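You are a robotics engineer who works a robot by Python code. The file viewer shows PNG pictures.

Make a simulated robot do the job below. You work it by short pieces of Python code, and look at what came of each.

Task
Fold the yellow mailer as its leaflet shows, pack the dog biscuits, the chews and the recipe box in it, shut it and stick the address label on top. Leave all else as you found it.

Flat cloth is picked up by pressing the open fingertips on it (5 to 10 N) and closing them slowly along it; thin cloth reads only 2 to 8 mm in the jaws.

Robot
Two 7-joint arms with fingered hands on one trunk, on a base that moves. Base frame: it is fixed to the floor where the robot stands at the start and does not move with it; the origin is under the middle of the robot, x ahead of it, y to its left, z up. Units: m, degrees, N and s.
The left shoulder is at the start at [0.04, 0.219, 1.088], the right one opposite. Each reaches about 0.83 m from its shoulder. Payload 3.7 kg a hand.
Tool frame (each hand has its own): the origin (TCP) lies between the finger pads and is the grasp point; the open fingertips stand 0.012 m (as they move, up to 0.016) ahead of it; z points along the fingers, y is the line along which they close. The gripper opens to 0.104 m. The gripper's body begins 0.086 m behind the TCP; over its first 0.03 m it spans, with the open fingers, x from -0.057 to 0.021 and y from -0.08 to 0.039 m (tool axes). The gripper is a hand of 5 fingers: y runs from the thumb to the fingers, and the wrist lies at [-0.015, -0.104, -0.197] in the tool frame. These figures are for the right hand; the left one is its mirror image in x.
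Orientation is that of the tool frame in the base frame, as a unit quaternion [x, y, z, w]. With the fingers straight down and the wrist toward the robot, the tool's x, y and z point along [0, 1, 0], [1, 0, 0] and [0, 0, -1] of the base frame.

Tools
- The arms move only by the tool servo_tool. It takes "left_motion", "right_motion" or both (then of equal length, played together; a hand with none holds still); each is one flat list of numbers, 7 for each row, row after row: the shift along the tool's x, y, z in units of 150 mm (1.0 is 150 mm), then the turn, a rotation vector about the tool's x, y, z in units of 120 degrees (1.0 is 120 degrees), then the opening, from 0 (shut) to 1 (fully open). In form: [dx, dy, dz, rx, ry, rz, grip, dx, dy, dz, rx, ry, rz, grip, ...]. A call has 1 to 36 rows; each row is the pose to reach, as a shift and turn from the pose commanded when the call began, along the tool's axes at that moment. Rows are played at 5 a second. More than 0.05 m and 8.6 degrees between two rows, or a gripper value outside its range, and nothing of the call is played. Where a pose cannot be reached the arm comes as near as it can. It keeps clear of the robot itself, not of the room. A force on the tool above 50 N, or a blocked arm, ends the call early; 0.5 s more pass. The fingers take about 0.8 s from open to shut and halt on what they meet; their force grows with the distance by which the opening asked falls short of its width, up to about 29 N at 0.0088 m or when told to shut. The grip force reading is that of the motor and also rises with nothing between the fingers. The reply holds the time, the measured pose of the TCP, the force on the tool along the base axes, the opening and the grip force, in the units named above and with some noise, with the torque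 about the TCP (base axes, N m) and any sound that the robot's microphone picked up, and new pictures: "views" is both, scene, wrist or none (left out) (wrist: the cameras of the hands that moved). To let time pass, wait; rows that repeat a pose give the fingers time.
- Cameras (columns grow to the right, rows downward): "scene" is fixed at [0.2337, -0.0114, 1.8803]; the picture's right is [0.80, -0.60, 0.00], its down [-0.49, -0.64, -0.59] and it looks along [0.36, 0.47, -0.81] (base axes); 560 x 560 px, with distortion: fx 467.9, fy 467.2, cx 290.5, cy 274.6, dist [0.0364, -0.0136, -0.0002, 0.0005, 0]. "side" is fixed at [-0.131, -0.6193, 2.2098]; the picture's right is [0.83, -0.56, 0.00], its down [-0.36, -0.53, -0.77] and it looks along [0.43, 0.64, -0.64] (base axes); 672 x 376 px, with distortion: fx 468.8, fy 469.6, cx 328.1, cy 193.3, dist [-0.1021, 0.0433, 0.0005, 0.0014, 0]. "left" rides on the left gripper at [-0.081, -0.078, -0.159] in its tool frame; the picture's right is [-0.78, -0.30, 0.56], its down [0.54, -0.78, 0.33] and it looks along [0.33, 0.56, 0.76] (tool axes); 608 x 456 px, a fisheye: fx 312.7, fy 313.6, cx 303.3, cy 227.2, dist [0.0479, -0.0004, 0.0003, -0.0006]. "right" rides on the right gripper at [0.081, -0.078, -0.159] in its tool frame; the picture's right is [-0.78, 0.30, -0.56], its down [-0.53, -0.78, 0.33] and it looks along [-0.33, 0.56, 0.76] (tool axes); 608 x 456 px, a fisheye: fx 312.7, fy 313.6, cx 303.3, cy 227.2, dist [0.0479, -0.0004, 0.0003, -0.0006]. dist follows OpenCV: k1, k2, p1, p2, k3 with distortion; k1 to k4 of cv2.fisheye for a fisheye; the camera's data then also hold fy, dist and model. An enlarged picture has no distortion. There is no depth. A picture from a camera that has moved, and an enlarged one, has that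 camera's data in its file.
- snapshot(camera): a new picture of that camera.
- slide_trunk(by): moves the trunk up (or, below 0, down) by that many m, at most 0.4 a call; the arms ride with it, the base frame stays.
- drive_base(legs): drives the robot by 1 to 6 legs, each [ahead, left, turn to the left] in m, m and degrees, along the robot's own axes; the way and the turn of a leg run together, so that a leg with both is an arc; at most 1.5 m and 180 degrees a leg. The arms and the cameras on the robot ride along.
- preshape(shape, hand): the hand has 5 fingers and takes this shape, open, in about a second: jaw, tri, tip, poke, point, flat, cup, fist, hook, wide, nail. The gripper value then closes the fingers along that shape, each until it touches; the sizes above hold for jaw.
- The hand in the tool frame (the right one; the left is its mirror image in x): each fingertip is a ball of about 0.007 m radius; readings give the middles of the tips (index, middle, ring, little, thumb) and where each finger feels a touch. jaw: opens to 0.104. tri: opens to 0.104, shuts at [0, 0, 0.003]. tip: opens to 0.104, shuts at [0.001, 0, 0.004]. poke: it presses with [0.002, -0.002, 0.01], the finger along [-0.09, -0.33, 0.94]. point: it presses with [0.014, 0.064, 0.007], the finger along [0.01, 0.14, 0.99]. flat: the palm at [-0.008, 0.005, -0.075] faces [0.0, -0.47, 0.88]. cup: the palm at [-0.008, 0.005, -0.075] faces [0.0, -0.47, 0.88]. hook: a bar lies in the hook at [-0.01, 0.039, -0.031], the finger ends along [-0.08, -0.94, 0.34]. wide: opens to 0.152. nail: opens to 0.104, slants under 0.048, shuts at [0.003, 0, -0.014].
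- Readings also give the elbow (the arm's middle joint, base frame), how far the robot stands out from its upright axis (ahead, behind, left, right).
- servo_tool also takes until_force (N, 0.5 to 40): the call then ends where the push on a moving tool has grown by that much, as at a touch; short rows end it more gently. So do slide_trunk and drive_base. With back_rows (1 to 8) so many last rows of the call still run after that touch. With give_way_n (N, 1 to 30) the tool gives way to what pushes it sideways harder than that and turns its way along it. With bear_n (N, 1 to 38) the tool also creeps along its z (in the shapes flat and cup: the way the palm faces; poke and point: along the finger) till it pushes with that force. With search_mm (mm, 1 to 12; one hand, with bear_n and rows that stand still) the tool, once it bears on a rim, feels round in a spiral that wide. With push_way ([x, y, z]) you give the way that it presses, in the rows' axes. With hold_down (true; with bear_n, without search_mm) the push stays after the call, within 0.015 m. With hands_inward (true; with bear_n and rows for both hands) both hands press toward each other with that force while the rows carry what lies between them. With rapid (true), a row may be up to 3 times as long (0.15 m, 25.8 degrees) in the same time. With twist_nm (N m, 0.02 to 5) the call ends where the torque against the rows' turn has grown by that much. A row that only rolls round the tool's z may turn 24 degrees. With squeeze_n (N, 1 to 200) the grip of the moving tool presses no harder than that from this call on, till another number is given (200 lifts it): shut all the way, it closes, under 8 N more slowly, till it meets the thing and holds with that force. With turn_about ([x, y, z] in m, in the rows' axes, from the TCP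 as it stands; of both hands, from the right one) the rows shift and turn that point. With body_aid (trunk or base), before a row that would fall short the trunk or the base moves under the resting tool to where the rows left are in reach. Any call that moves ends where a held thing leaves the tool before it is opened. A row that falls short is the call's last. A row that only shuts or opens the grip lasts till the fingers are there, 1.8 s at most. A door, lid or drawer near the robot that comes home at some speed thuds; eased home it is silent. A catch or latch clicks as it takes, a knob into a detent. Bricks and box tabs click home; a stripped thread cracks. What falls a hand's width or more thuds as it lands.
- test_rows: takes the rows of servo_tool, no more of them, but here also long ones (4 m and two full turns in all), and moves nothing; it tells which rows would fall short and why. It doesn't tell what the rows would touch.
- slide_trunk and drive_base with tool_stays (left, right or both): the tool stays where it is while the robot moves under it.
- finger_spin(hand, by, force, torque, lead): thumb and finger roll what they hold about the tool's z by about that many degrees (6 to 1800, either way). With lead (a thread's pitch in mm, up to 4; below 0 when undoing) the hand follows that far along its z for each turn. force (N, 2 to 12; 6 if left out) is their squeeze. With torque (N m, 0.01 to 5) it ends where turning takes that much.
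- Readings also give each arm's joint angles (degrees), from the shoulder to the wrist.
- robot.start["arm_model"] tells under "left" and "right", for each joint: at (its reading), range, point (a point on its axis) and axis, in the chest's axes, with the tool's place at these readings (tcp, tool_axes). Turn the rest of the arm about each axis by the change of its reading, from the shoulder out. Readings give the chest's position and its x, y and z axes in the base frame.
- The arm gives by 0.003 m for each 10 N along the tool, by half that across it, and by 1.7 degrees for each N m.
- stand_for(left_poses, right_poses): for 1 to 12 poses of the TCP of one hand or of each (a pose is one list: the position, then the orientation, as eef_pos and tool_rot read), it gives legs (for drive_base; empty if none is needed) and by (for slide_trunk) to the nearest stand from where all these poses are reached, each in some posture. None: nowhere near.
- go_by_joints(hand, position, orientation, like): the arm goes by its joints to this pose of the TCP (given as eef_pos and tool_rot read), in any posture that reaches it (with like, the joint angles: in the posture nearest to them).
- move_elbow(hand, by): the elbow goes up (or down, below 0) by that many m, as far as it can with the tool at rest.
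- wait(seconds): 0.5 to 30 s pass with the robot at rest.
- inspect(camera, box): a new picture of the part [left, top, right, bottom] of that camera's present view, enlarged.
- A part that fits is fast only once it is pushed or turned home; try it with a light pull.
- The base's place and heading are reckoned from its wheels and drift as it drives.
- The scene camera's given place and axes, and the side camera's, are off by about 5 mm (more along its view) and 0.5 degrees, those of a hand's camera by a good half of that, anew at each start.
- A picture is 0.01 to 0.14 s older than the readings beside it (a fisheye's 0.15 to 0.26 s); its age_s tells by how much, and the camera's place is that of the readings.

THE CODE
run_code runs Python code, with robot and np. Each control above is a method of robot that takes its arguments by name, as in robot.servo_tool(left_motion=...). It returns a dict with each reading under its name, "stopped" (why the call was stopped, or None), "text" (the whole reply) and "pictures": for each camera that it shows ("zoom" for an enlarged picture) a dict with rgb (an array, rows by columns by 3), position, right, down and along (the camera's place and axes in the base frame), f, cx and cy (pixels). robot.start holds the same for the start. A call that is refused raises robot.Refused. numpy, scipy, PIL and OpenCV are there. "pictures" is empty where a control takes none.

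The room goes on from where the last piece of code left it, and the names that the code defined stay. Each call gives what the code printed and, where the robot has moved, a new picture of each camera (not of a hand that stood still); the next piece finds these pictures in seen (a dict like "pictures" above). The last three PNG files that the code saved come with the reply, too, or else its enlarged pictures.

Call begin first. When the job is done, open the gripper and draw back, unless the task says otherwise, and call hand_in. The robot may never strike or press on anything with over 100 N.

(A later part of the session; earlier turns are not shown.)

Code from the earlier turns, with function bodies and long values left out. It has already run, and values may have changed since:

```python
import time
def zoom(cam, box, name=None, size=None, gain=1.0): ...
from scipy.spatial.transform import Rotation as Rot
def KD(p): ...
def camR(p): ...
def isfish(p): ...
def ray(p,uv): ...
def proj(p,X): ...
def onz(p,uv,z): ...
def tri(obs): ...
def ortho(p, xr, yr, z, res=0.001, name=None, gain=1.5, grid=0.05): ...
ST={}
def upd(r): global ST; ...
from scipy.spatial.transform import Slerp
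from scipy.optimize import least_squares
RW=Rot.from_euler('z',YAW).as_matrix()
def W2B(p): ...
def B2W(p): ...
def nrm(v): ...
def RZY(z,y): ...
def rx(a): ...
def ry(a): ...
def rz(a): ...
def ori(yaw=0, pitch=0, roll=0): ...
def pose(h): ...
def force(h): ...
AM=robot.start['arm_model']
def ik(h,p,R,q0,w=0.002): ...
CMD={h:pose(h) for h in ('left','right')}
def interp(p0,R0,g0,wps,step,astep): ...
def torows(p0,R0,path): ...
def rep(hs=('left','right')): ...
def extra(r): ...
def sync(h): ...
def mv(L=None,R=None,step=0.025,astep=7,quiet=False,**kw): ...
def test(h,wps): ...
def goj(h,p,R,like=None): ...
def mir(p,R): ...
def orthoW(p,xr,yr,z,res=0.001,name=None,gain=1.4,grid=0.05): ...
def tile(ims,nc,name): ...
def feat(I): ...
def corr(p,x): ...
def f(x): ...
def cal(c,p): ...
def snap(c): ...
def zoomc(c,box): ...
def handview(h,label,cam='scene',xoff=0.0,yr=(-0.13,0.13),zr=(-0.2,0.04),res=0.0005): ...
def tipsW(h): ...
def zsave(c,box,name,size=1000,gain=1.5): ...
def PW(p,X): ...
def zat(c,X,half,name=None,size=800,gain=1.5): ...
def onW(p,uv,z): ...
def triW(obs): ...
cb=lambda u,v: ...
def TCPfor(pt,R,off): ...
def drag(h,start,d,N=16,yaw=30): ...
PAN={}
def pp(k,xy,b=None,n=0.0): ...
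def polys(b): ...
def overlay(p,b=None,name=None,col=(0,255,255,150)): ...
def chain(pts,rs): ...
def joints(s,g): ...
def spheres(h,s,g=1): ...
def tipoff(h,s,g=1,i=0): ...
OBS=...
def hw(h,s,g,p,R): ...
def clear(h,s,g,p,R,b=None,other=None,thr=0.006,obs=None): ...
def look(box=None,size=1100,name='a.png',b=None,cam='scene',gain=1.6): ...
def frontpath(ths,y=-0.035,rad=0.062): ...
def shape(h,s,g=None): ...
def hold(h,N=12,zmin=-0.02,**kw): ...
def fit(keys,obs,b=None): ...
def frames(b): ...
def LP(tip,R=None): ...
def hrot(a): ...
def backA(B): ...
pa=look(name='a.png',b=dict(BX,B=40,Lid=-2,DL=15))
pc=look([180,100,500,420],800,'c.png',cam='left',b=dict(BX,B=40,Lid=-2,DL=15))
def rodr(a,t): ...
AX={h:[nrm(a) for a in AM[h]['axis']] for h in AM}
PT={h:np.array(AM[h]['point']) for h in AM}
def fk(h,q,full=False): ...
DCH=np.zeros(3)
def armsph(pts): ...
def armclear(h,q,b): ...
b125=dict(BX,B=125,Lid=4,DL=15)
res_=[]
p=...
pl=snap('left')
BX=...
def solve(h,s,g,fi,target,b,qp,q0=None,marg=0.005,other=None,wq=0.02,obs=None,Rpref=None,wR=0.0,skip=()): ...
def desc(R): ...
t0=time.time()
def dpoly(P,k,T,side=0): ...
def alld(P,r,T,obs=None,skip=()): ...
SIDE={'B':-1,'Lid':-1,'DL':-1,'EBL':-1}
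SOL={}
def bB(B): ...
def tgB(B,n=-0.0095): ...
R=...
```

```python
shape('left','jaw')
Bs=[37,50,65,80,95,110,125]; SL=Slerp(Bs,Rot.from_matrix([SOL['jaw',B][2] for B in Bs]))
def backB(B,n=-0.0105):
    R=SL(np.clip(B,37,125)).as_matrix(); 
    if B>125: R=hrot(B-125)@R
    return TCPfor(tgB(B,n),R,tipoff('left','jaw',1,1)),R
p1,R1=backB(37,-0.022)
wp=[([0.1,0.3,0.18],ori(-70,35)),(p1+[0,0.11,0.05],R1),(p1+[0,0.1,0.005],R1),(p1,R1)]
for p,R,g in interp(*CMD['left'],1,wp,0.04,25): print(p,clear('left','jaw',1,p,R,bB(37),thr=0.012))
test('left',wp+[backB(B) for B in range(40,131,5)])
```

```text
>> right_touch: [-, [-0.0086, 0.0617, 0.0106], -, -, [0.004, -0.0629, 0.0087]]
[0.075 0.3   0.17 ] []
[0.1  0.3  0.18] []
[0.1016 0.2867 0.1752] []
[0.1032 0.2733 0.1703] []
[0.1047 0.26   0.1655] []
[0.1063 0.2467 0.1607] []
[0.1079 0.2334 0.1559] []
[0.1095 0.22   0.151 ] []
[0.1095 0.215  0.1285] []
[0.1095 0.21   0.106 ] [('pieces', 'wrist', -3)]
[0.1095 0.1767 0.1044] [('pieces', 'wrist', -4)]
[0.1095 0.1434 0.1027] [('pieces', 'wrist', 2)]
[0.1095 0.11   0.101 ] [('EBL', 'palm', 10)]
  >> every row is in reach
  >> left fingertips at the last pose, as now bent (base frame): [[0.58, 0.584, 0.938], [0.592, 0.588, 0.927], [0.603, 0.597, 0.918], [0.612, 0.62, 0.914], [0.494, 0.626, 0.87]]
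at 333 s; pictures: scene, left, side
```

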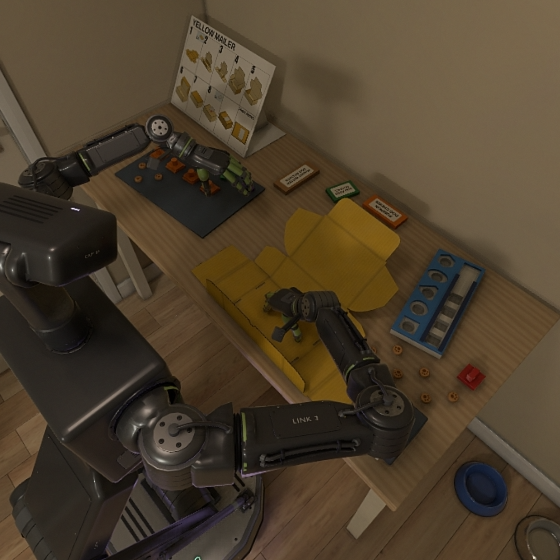

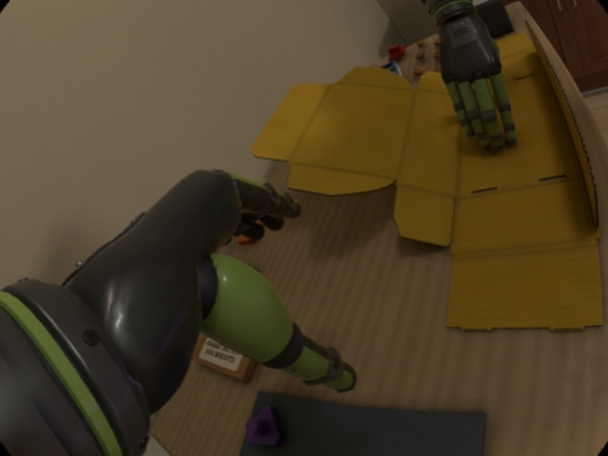

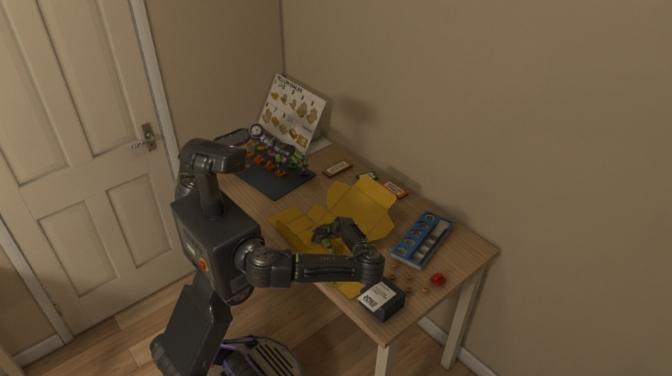

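```python
def backB(B,n=-0.0105):
    R=SL(np.clip(B,37,125)).as_matrix()
    if B>125: R=hrot(B-125)@R
    R=rx(np.interp(B,[37,70],[8,0]))@R
    return TCPfor(tgB(B,n),R,tipoff('left','jaw',1,1)),R
p1,R1=backB(37,-0.024)
wp=[([0.1,0.3,0.2],ori(-70,35)),(p1+[0,0.11,0.07],R1),(p1+[0,0.095,0.02],R1),(p1+[0,0.04,0.006],R1),(p1,R1)]
for p,R,g in interp(*CMD['left'],1,wp,0.03,25): print(p,clear('left','jaw',1,p,R,bB(37),thr=0.02))
for B in (37,45,55): print(clear('left','jaw',1,*backB(B),bB(B),thr=0.003))
mv(L=wp[:2],step=0.02); mv(L=wp[2:],step=0.008)
mv(L=[backB(39)],step=0.004)
pa=look(name='a.png',b=bB(40)); pc=look([150,50,550,450],800,'c.png',cam='left',b=bB(40))
```

```text
[0.0667 0.3    0.1733] []
[0.0833 0.3    0.1867] []
[0.1 0.3 0.2] []
[0.1017 0.2855 0.1955] []
[0.1035 0.271  0.191 ] []
[0.1052 0.2565 0.1865] []
[0.107 0.242 0.182] []
[0.1087 0.2275 0.1775] []
[0.1105 0.213  0.173 ] []
[0.1105 0.2055 0.148 ] [('DL', 'midT', 19)]
[0.1105 0.198  0.123 ] []
[0.1105 0.1705 0.116 ] []
[0.1105 0.143  0.109 ] [('DL', 'idxT', 18), ('DL', 'midT', 18)]
[0.1105 0.123  0.106 ] [('Lid', 'idxT', 13), ('DL', 'idxT', 13), ('Lid', 'midT', 14), ('DL', 'midT', 14), ('Lid', 'ringT', 16), ('DL', 'ringT', 16), ('EBL', 'lit', 17), ('DL', 'idx', 18)]
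[0.1105 0.103  0.103 ] [('EBL', 'palm', 13), ('Lid', 'idxT', 14), ('Lid', 'idx', 14), ('EBL', 'lit', 14), ('DL', 'idxT', 14), ('DL', 'idx', 14), ('Lid', 'midT', 16), ('Lid', 'ringT', 18), ('DL', 'thb', 19), ('DL', 'midT', 20)]
[('Lid', 'idxT', 1), ('Lid', 'idx', 1), ('DL', 'idxT', 1), ('DL', 'idx', 1), ('Lid', 'midT', 3)]
[('Lid', 'idxT', 1), ('Lid', 'idx', 2), ('DL', 'idxT', 2), ('DL', 'idx', 2), ('Lid', 'midT', 3)]
[('Lid', 'idxT', 1), ('Lid', 'idx', 2), ('DL', 'idxT', 2), ('DL', 'idx', 2), ('Lid', 'midT', 3)]
  >> right_touch: [-, [-0.0081, 0.0619, 0.0107], -, -, [0.0037, -0.0639, 0.0077]]
  L p [0.1109 0.2139 0.174 ] F [ 0.1 -0.6 -0.3] w 0.0976 gf 0.0 q [ 62  43 -60  51 145 -74  55]
  >> right_touch: [-, [-0.0074, 0.0615, 0.0103], -, -, [0.0043, -0.0634, 0.0077]]
  L p [0.1109 0.1023 0.1042] F [-0.7  0.4  0. ] w 0.0976 gf 0.1 q [ 53  32 -56  55 136 -62  55]
  >> right_touch: [-, [-0.0081, 0.0617, 0.0112], -, -, [0.0036, -0.0619, 0.0079]]
  L p [0.0983 0.1024 0.1182] F [-0.5 -0.   0.4] w 0.0976 gf 0.0 q [ 51  34 -55  61 136 -60  55]
at 348 s; pictures: scene, left, side, a.png, c.png
```

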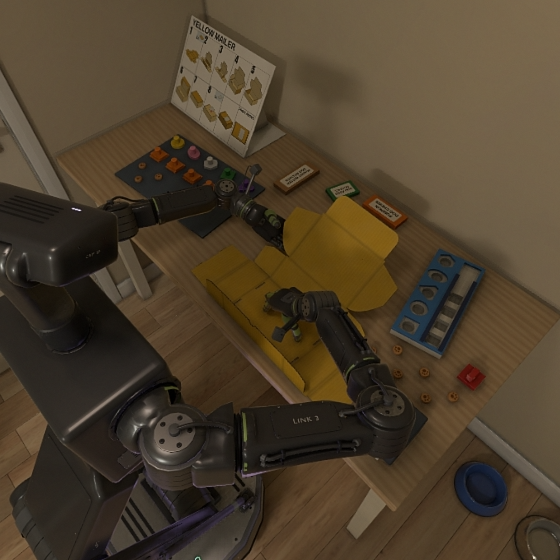

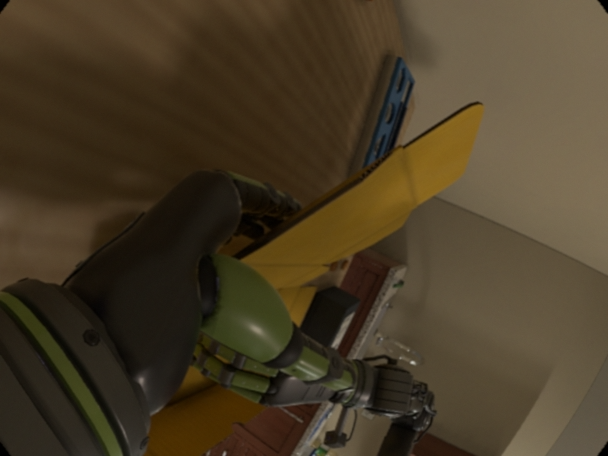

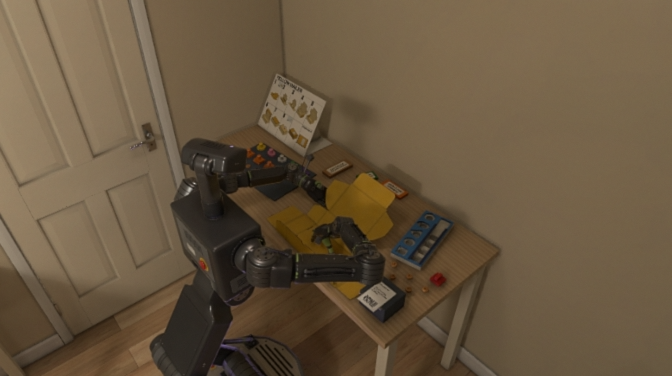

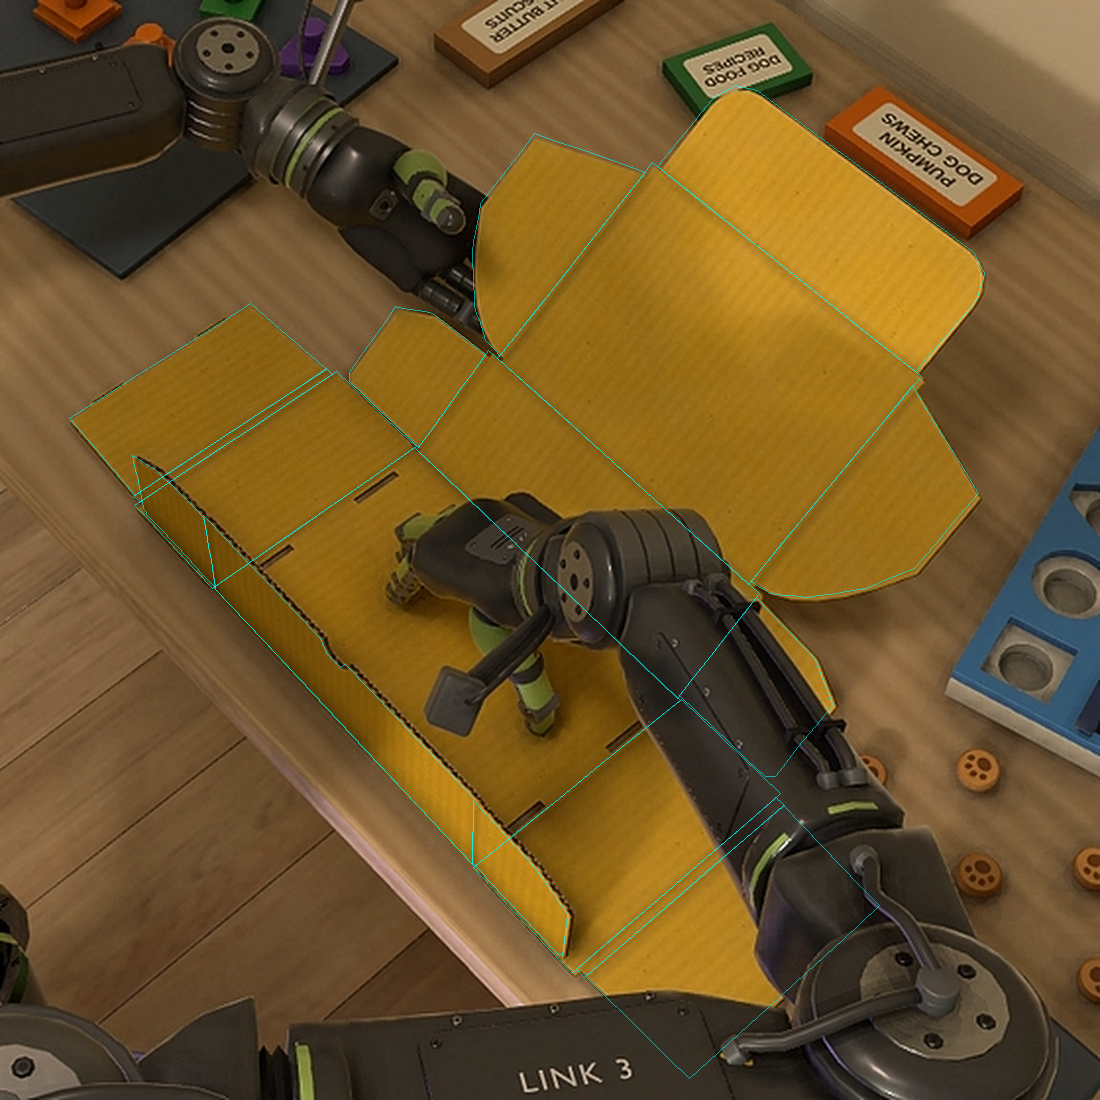

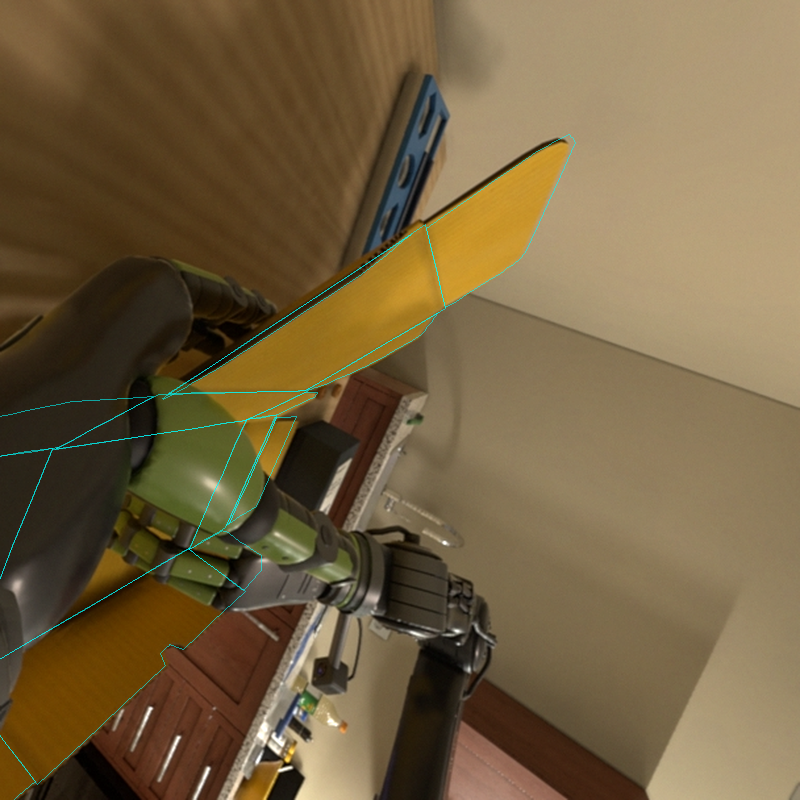

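```python
def backB(B,n=-0.0105):
    R=SL(np.clip(np.interp(B,[37,95,135],[37,95,115]),37,125)).as_matrix()
    R=rx(np.interp(B,[37,70],[8,0]))@R
    return TCPfor(tgB(B,n),R,tipoff('left','jaw',1,1)),R
for B in (100,110,120,130): print(B,clear('left','jaw',1,*backB(B),bB(B),thr=0.012))
RH=rz(BX['yaw'])@ry(-11)@ori(81,0); pH=TCPfor(pp('base',(-0.028,-0.058),n=0.0085),RH,tipoff('right','wide',1,0))
print(pH,clear('right','wide',1,pH,RH,b125,thr=0.01))
q,_,_=ik('right',pH,RH,ST['right_joint angles']); print(q,armclear('right',q,b125))
p=CMD['right'][0]
mv(R=[(p+[0,0,0.015],None)],step=0.004); mv(R=[(p+[0,0,0.09],None),(pH+[0,0,0.11],RH)],quiet=True)
shape('right','wide'); print(ST['right_fingertips'])
mv(R=[(pH+[0,0,0.02],RH)],step=0.015); print(tipsW('right'))
```

```text
100 [('Lid', 'idxT', 2), ('EBL', 'lit', 2), ('B', 'ringT', 3), ('Lid', 'midT', 3), ('EBL', 'palm', 3), ('Lid', 'ringT', 4), ('Lid', 'idx', 4), ('DL', 'idxT', 4), ('DL', 'idx', 4), ('B', 'midT', 7), ('B', 'litT', 8), ('EBL', 'litT', 8), ('DL', 'ringT', 8), ('DL', 'midT', 10), ('EBL', 'ringT', 11), ('B', 'ring', 12)]
110 [('EBL', 'lit', 0), ('B', 'ringT', 2), ('Lid', 'midT', 2), ('Lid', 'ringT', 3), ('EBL', 'palm', 3), ('Lid', 'idxT', 4), ('Lid', 'idx', 5), ('EBL', 'litT', 5), ('DL', 'idx', 5), ('B', 'litT', 6), ('DL', 'idxT', 6), ('DL', 'ringT', 6), ('B', 'midT', 7), ('DL', 'midT', 9), ('B', 'ring', 10), ('EBL', 'ringT', 10), ('Lid', 'ring', 11), ('EBL', 'ring', 11), ('DL', 'ring', 12)]
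120 [('EBL', 'lit', -2), ('B', 'ringT', 0), ('EFL', 'thbT', 0), ('Lid', 'ringT', 1), ('EBL', 'litT', 2), ('B', 'litT', 3), ('Lid', 'midT', 3), ('EBL', 'palm', 4), ('DL', 'ringT', 5), ('Lid', 'idxT', 6), ('B', 'midT', 7), ('Lid', 'idx', 7), ('DL', 'idx', 7), ('EFL', 'thb', 8), ('EBL', 'ringT', 8), ('DL', 'idxT', 8), ('B', 'ring', 9), ('EBL', 'ring', 9), ('Lid', 'ring', 10), ('DL', 'midT', 10), ('DL', 'ring', 10)]
130 [('EFL', 'thbT', -8), ('EFL', 'thb', -5), ('EBL', 'lit', -2), ('B', 'ringT', -1), ('Lid', 'ringT', 0), ('EBL', 'litT', 0), ('B', 'litT', 2), ('Lid', 'midT', 2), ('DL', 'ringT', 4), ('B', 'ring', 7), ('B', 'midT', 7), ('Lid', 'idxT', 7), ('EBL', 'ringT', 7), ('EBL', 'palm', 7), ('EBL', 'ring', 8), ('Lid', 'ring', 9), ('Lid', 'idx', 9), ('DL', 'midT', 9), ('DL', 'thb', 9), ('DL', 'ring', 9), ('DL', 'idxT', 9), ('DL', 'idx', 9)]
[-0.099  -0.1478 -0.0036] [('IR', 'thbT', -7), ('table', 'thbT', -7), ('DR', 'palm', -5), ('DR', 'lit', 0), ('base', 'idxT', 1), ('base', 'midT', 2), ('EFR', 'thb', 2), ('DR', 'wrist', 3), ('Lid', 'lit', 6), ('SR', 'thbT', 6), ('EFR', 'palm', 7), ('IR', 'thb', 7), ('F', 'palm', 8), ('SR', 'thb', 8), ('base', 'ringT', 9)]
[  75.493    63.6339 -104.1411  122.3636   71.6736  -31.2034  -20.8701] ('DR', 7, 41)
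  R p [-0.0583 -0.0299  0.0168] F [ 0.4 -0.4  0.3] w 0.0990 gf 0.1 q [  83   38 -103  103   98  -40  -30]
[[0.0065, 0.082, -0.0141], [-0.0114, 0.0833, -0.0133], [-0.0266, 0.0833, -0.0164], [-0.0459, 0.0777, -0.0379], [-0.0001, -0.0832, -0.0151]]
  R p [-0.0986 -0.1462  0.0151] F [-0.2 -0.2  0.5] w 0.1516 gf 0.0 q [  82   65 -108  125   73  -32  -20]
[[-0.0923 -0.0643  0.0301]
 [-0.0747 -0.0664  0.0328]
 [-0.06   -0.0683  0.0394]
 [-0.0467 -0.0782  0.0648]
 [-0.1169 -0.2278  0.0275]]
at 358 s; pictures: scene, right, side
```

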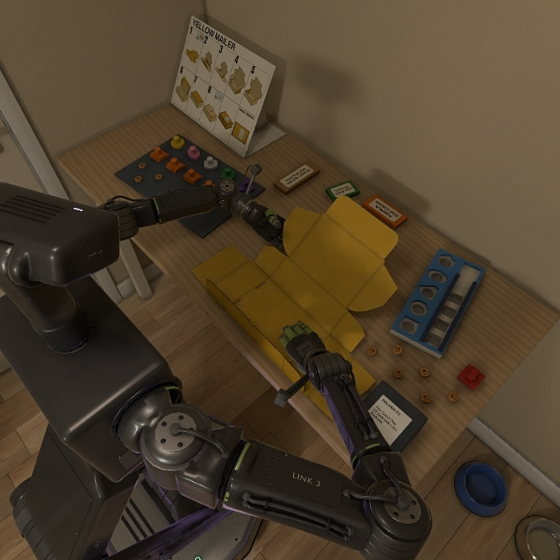

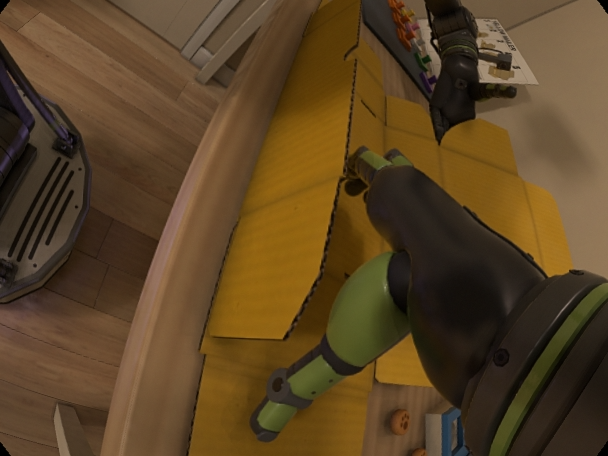

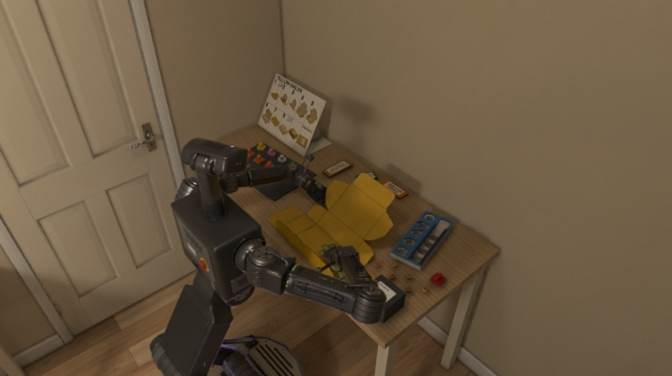

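```python
RH=rz(BX['yaw'])@ry(-11)@ori(81,-1.3)
mv(R=[(pH+[0,0,0.012],RH)],quiet=True)
def hold(h,N=12,zmin=-0.02):
    K=h[0].upper(); p=CMD[h][0].copy(); p[2]=zmin
    mv(**{K:[(p,None)]},step=0.003,until_force=3,quiet=True)
    return mv(**{K:[(None,None,None,6)]},bear_n=N,hold_down=True,push_way=[float(x) for x in CMD[h][1].T@np.array([0,0,-1.])])
hold('right',20,-0.015); print(tipsW('right'))
def backB(B,n=-0.0105):
    R=SL(np.clip(np.interp(B,[37,95,135],[37,95,125]),37,125)).as_matrix()
    R=rx(np.interp(B,[37,70],[8,0]))@R; g=float(np.interp(B,[70,100],[1,0.72]))
    return TCPfor(tgB(B,n),R,tipoff('left','jaw',g,1)),R,g
for B in (85,100,110,120,130): p,R,g=backB(B); print(B,clear('left','jaw',g,p,R,bB(B),thr=0.004))
mv(L=[backB(B) for B in range(42,101,4)]+[(None,None,None,2)],step=0.006); rep(['right'])
pa=look(name='a.png',b=bB(98)); pc=look([150,50,550,450],800,'c.png',cam='left',b=bB(98)); pb=look([100,0,550,450],800,'b.png',cam='right',b=bB(98))
```

```text
>> right_touch: [[0.0065, 0.0832, -0.0076], -, -, -, [0.0015, -0.0845, -0.0093]]
  >> stopped in row 6 (right hand): the force on the tool changed by as much as was asked; the commanded pose now lies on the row's line, as far along as the tool got
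  STOPPED: stopped in row 6 (right hand): the force on the tool changed by as much as was asked; the commanded pose now lies on the row's line, as far along as the tool got
  >> right_touch: [[0.0082, 0.0844, -0.0096], [-0.0067, 0.0884, -0.007], -, -, [0.0005, -0.0851, -0.0104]]
  R p [-0.0996 -0.1488 -0.0064] F [-1.9 -5.2 20.9] w 0.1521 gf 0.0 q [  79   63 -108  122   70  -30  -19]
[[-0.0929 -0.0664  0.0084]
 [-0.0766 -0.0687  0.0106]
 [-0.0611 -0.0705  0.0169]
 [-0.0479 -0.08    0.0425]
 [-0.1184 -0.2309  0.0088]]
85 [('Lid', 'idxT', 2), ('Lid', 'midT', 3), ('Lid', 'ringT', 4)]
100 [('Lid', 'idxT', 3), ('Lid', 'midT', 3)]
110 [('Lid', 'midT', 2), ('B', 'ringT', 3), ('Lid', 'idxT', 4)]
120 [('Lid', 'midT', 2), ('B', 'ringT', 3), ('Lid', 'ringT', 3)]
130 [('B', 'ringT', 2), ('Lid', 'midT', 2), ('Lid', 'ringT', 3), ('DL', 'thb', 3)]
  >> left_touch: [[-0.0063, 0.0405, 0.006], [0.0107, 0.0416, 0.0057], -, -, -]
  >> right_touch: [[0.0083, 0.0839, -0.0093], [-0.0065, 0.0863, -0.0063], -, -, [0.0011, -0.0849, -0.0114]]
  L p [-0.0276  0.1054  0.0982] F [ 2.7  0.  -0.1] w 0.0745 gf 0.1 q [ 27  41 -35  86 133 -55  -8]
  R p [-0.099  -0.1464 -0.0074] F [-0.3 -4.  19.1] w 0.1521 gf 0.0 q [  79   63 -108  122   70  -30  -19]
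at 371 s; pictures: scene, right, left, side, a.png, c.png, b.png
```

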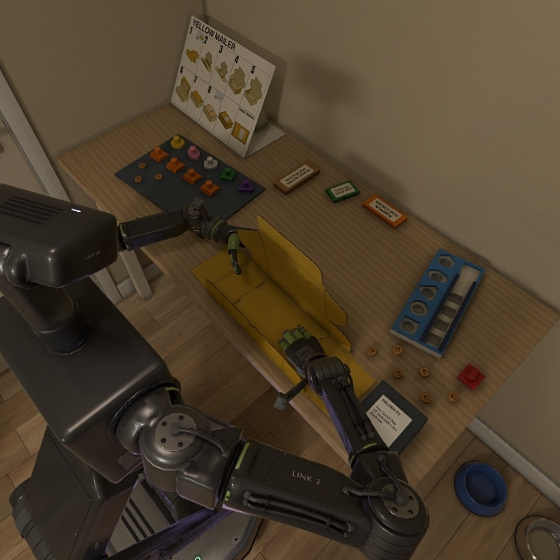

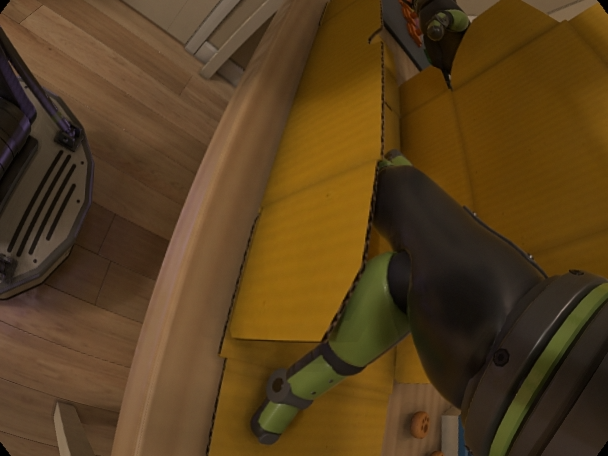

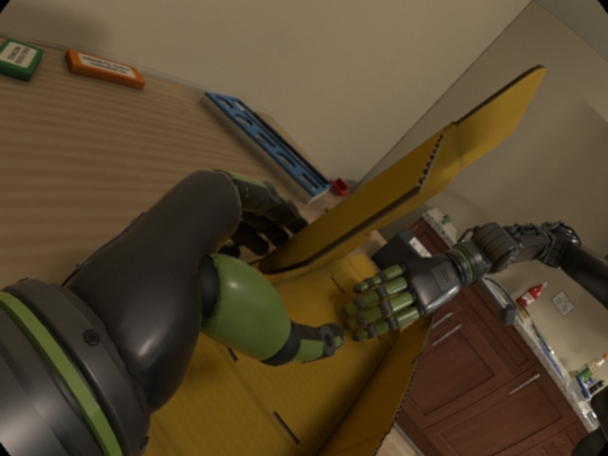

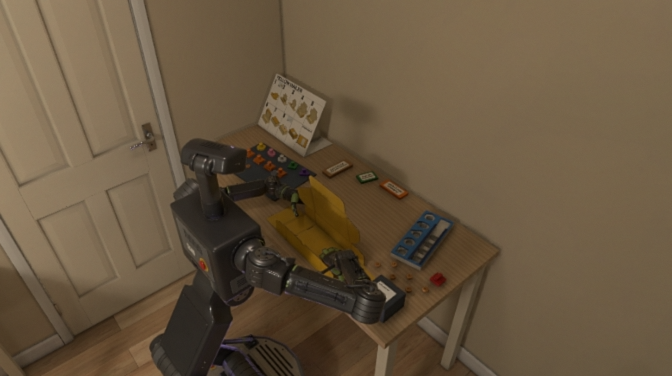

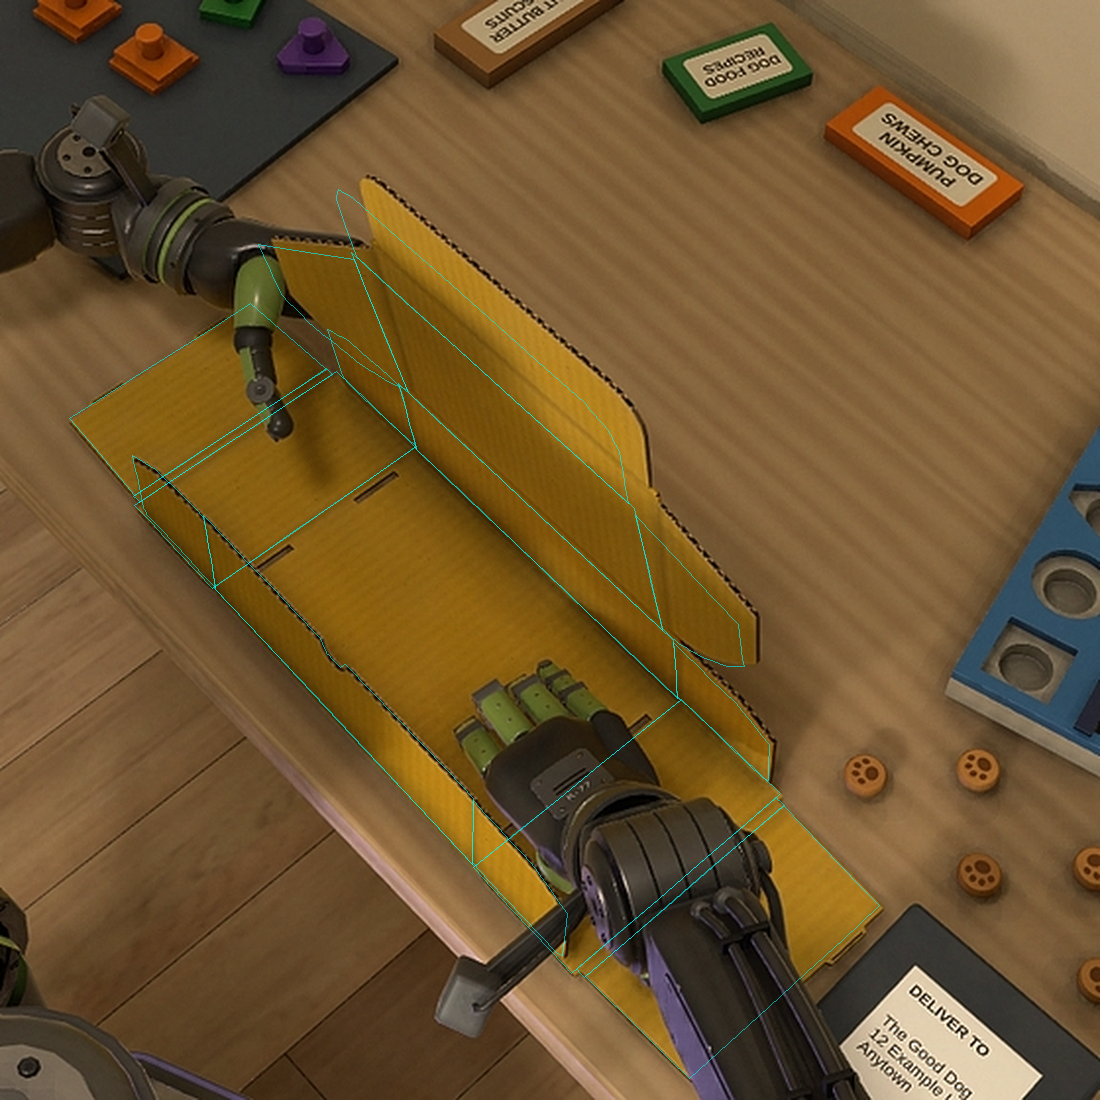

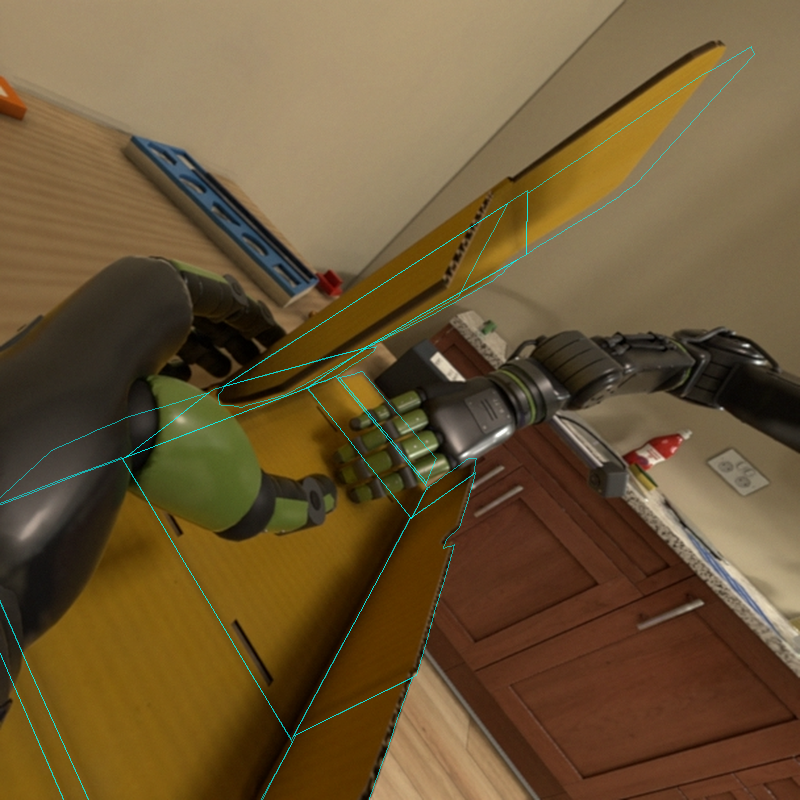

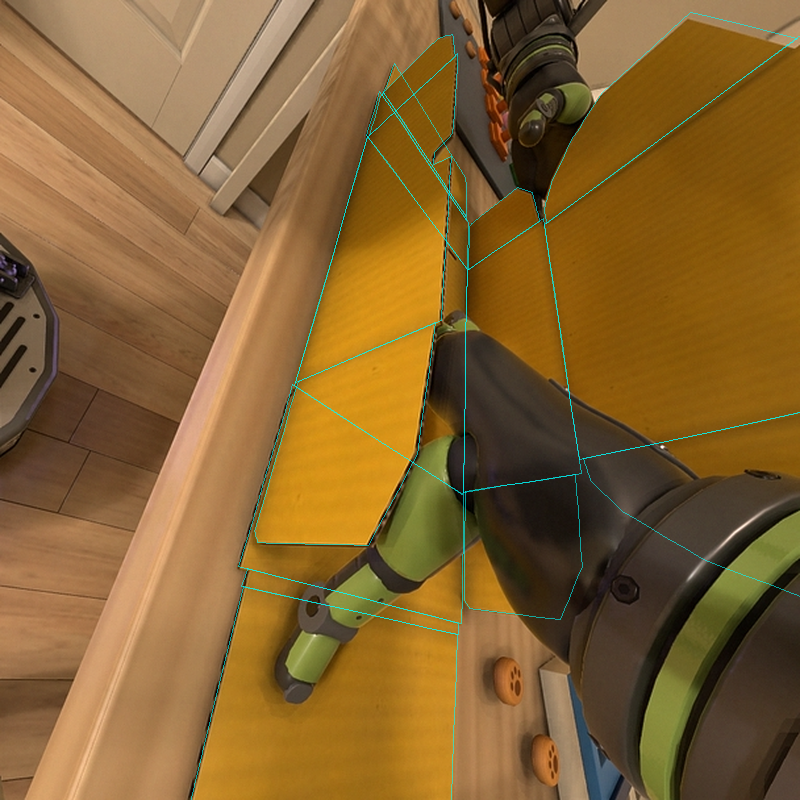

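```python
mv(L=[backB(B) for B in (102,106,110,114,118,121,124)]+[(None,None,None,3)],step=0.005); rep(['right'])
pa1=look(name='a.png',b=bB(121))
mv(L=[backB(B) for B in range(120,70,-4)]+[(None,None,None,3)],step=0.006); upd(robot.wait(seconds=1.5))
pa=look(name='b.png',b=dict(BX,B=88,Lid=0)); pb=look([100,0,550,450],800,'c.png',cam='right',b=dict(BX,B=88,Lid=0))
```

```text
>> left_touch: [-, [0.0113, 0.039, 0.0065], -, -, -]
  >> right_touch: [[0.0077, 0.0832, -0.0087], [-0.0071, 0.0868, -0.0061], -, -, [0.0005, -0.0841, -0.0107]]
  L p [-0.0636  0.1038  0.0766] F [2.1 1.3 0.3] w 0.0739 gf 0.1 q [ 16  43 -28  96 130 -49 -28]
  R p [-0.0989 -0.1464 -0.0073] F [ 0.6 -3.5 18.8] w 0.1521 gf 0.0 q [  79   63 -108  122   70  -30  -19]
  >> right_touch: [[0.0075, 0.0837, -0.0087], [-0.0071, 0.0876, -0.0057], -, -, [0.002, -0.0852, -0.0118]]
  L p [0.012  0.1103 0.1292] F [-0.3  0.1 -0.4] w 0.0986 gf 0.1 q [ 34  39 -39  77 139 -58  12]
at 383 s; pictures: scene, left, side, a.png, b.png, c.png
```

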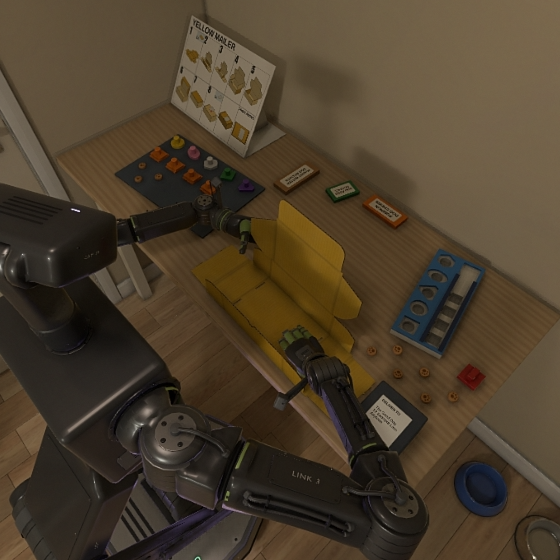

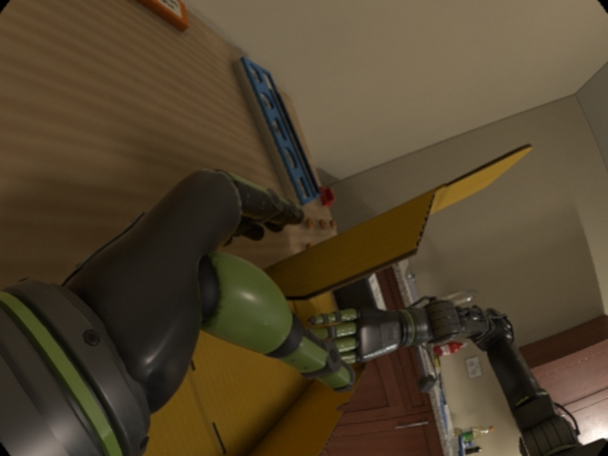

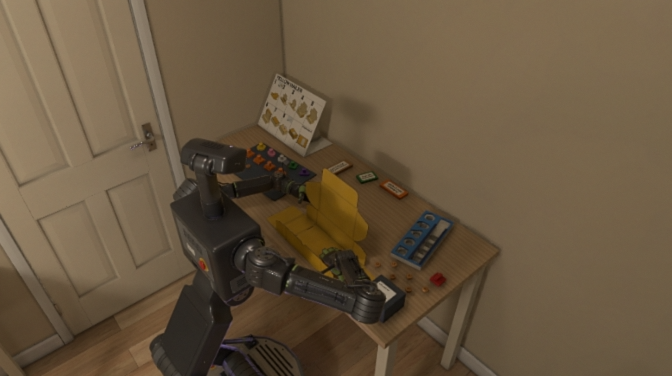

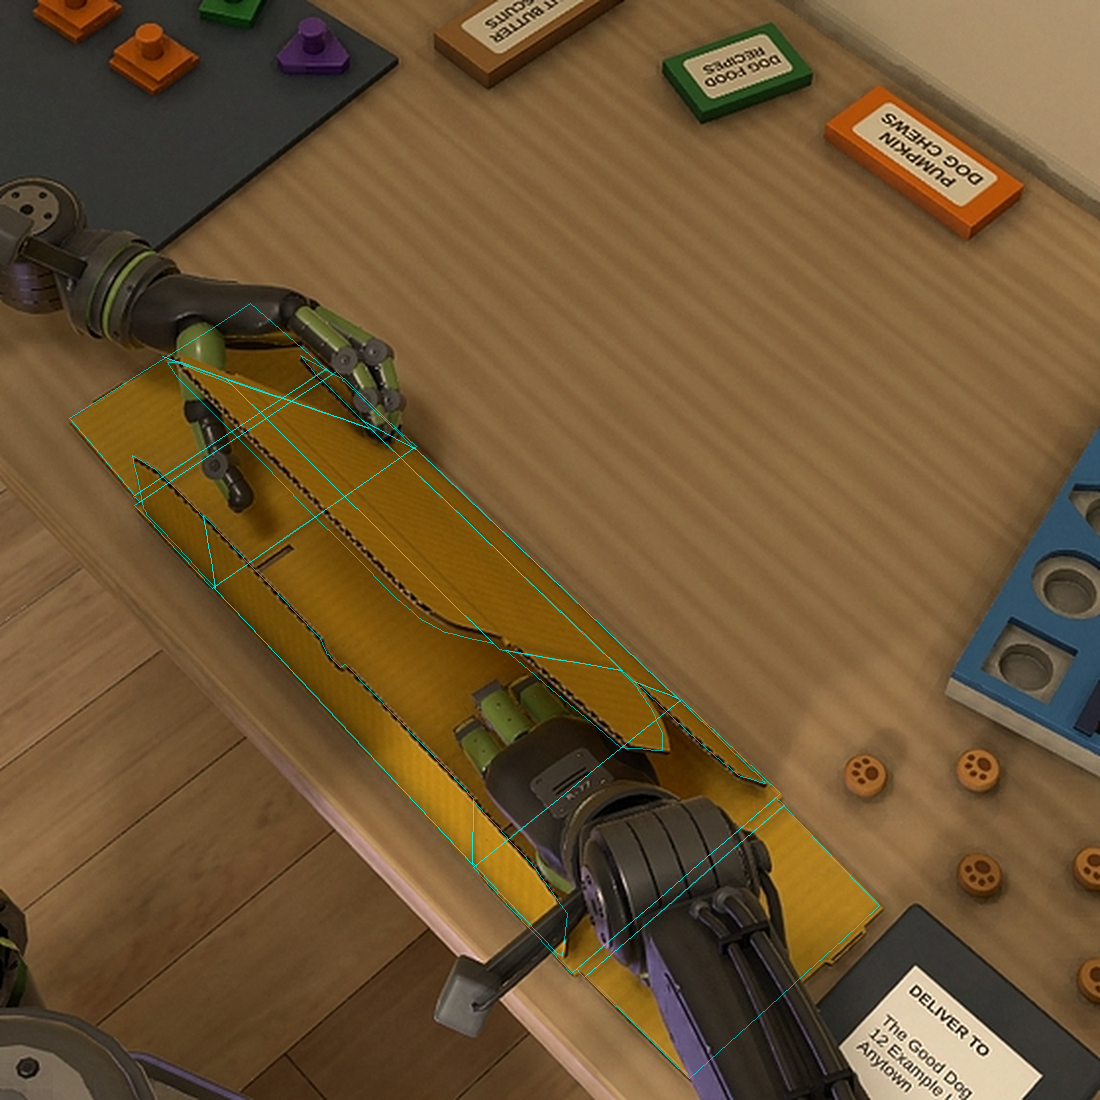

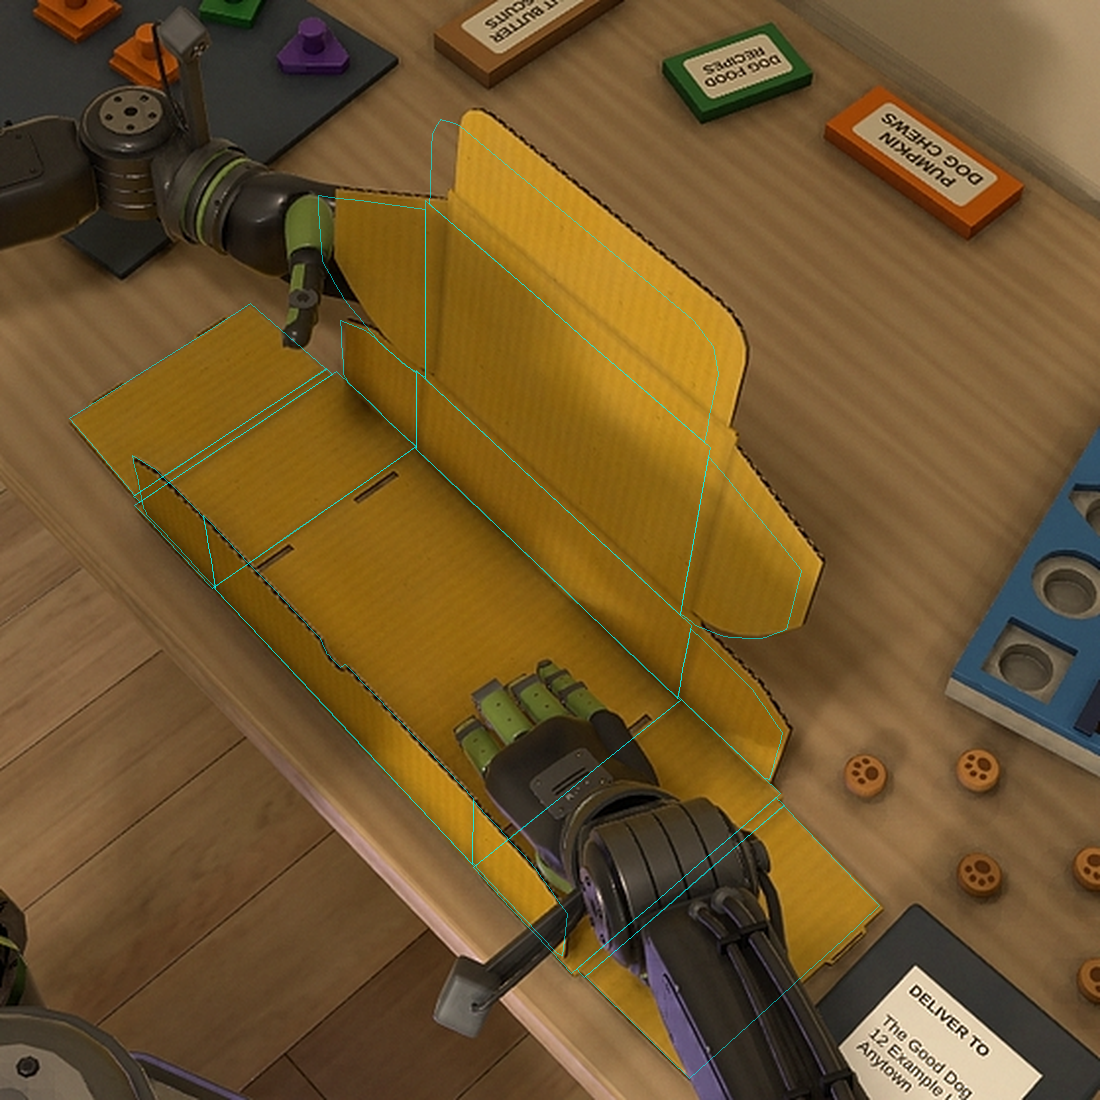

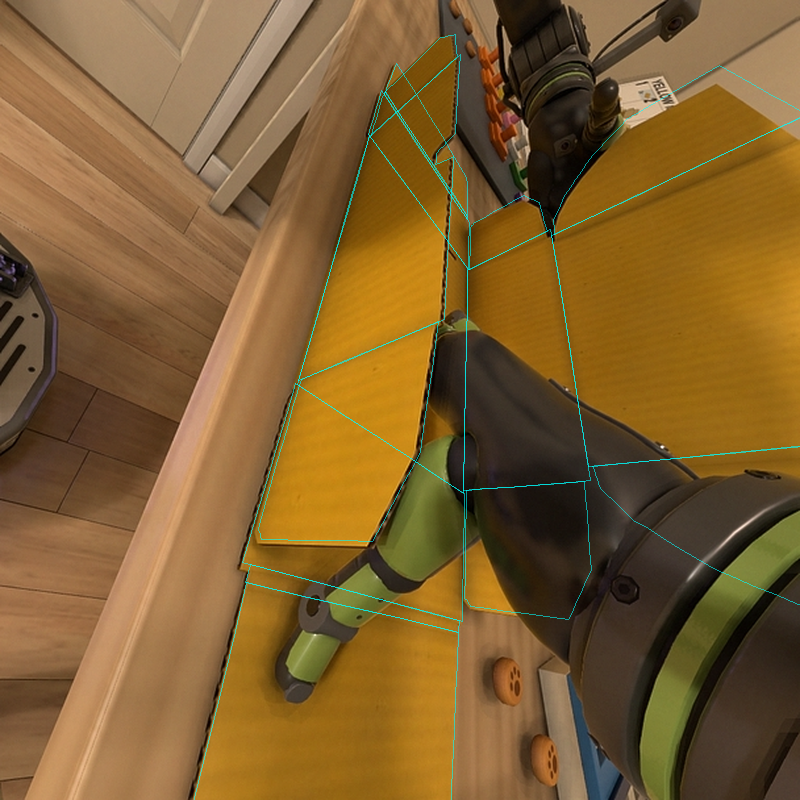

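```python
mv(L=[backB(B) for B in (76,84,92,100,106,112,118,122,126,129)]+[(None,None,None,3)],step=0.006); rep(['right'])
mv(L=[backB(B) for B in range(125,75,-4)]+[(None,None,None,3)],step=0.006); upd(robot.wait(seconds=1.5))
pa=look(name='b.png',b=dict(BX,B=89,Lid=0)); pb=look([100,0,550,450],800,'c.png',cam='right',b=dict(BX,B=89,Lid=0))
```

```text
>> left_touch: [[-0.006, 0.0392, 0.0076], [0.0105, 0.0394, 0.0059], -, -, -]
  >> right_touch: [[0.0081, 0.085, -0.0103], [-0.0074, 0.0868, -0.0072], -, -, [0.0012, -0.0854, -0.0111]]
  L p [-0.0705  0.1057  0.0685] F [ 2.6 -1.   1.3] w 0.0772 gf 0.0 q [ 13  43 -27  98 128 -49 -33]
  R p [-0.0988 -0.1461 -0.0075] F [-0.9 -3.1 19.8] w 0.1518 gf 0.0 q [  78   63 -108  122   70  -30  -19]
  >> right_touch: [[0.0086, 0.084, -0.0093], [-0.007, 0.087, -0.007], -, -, [0.0009, -0.085, -0.0116]]
  L p [0.0036 0.1084 0.1236] F [-0.5  0.1  0.3] w 0.0976 gf 0.0 q [ 33  39 -38  79 138 -58   8]
at 396 s; pictures: scene, left, side, b.png, c.png
```

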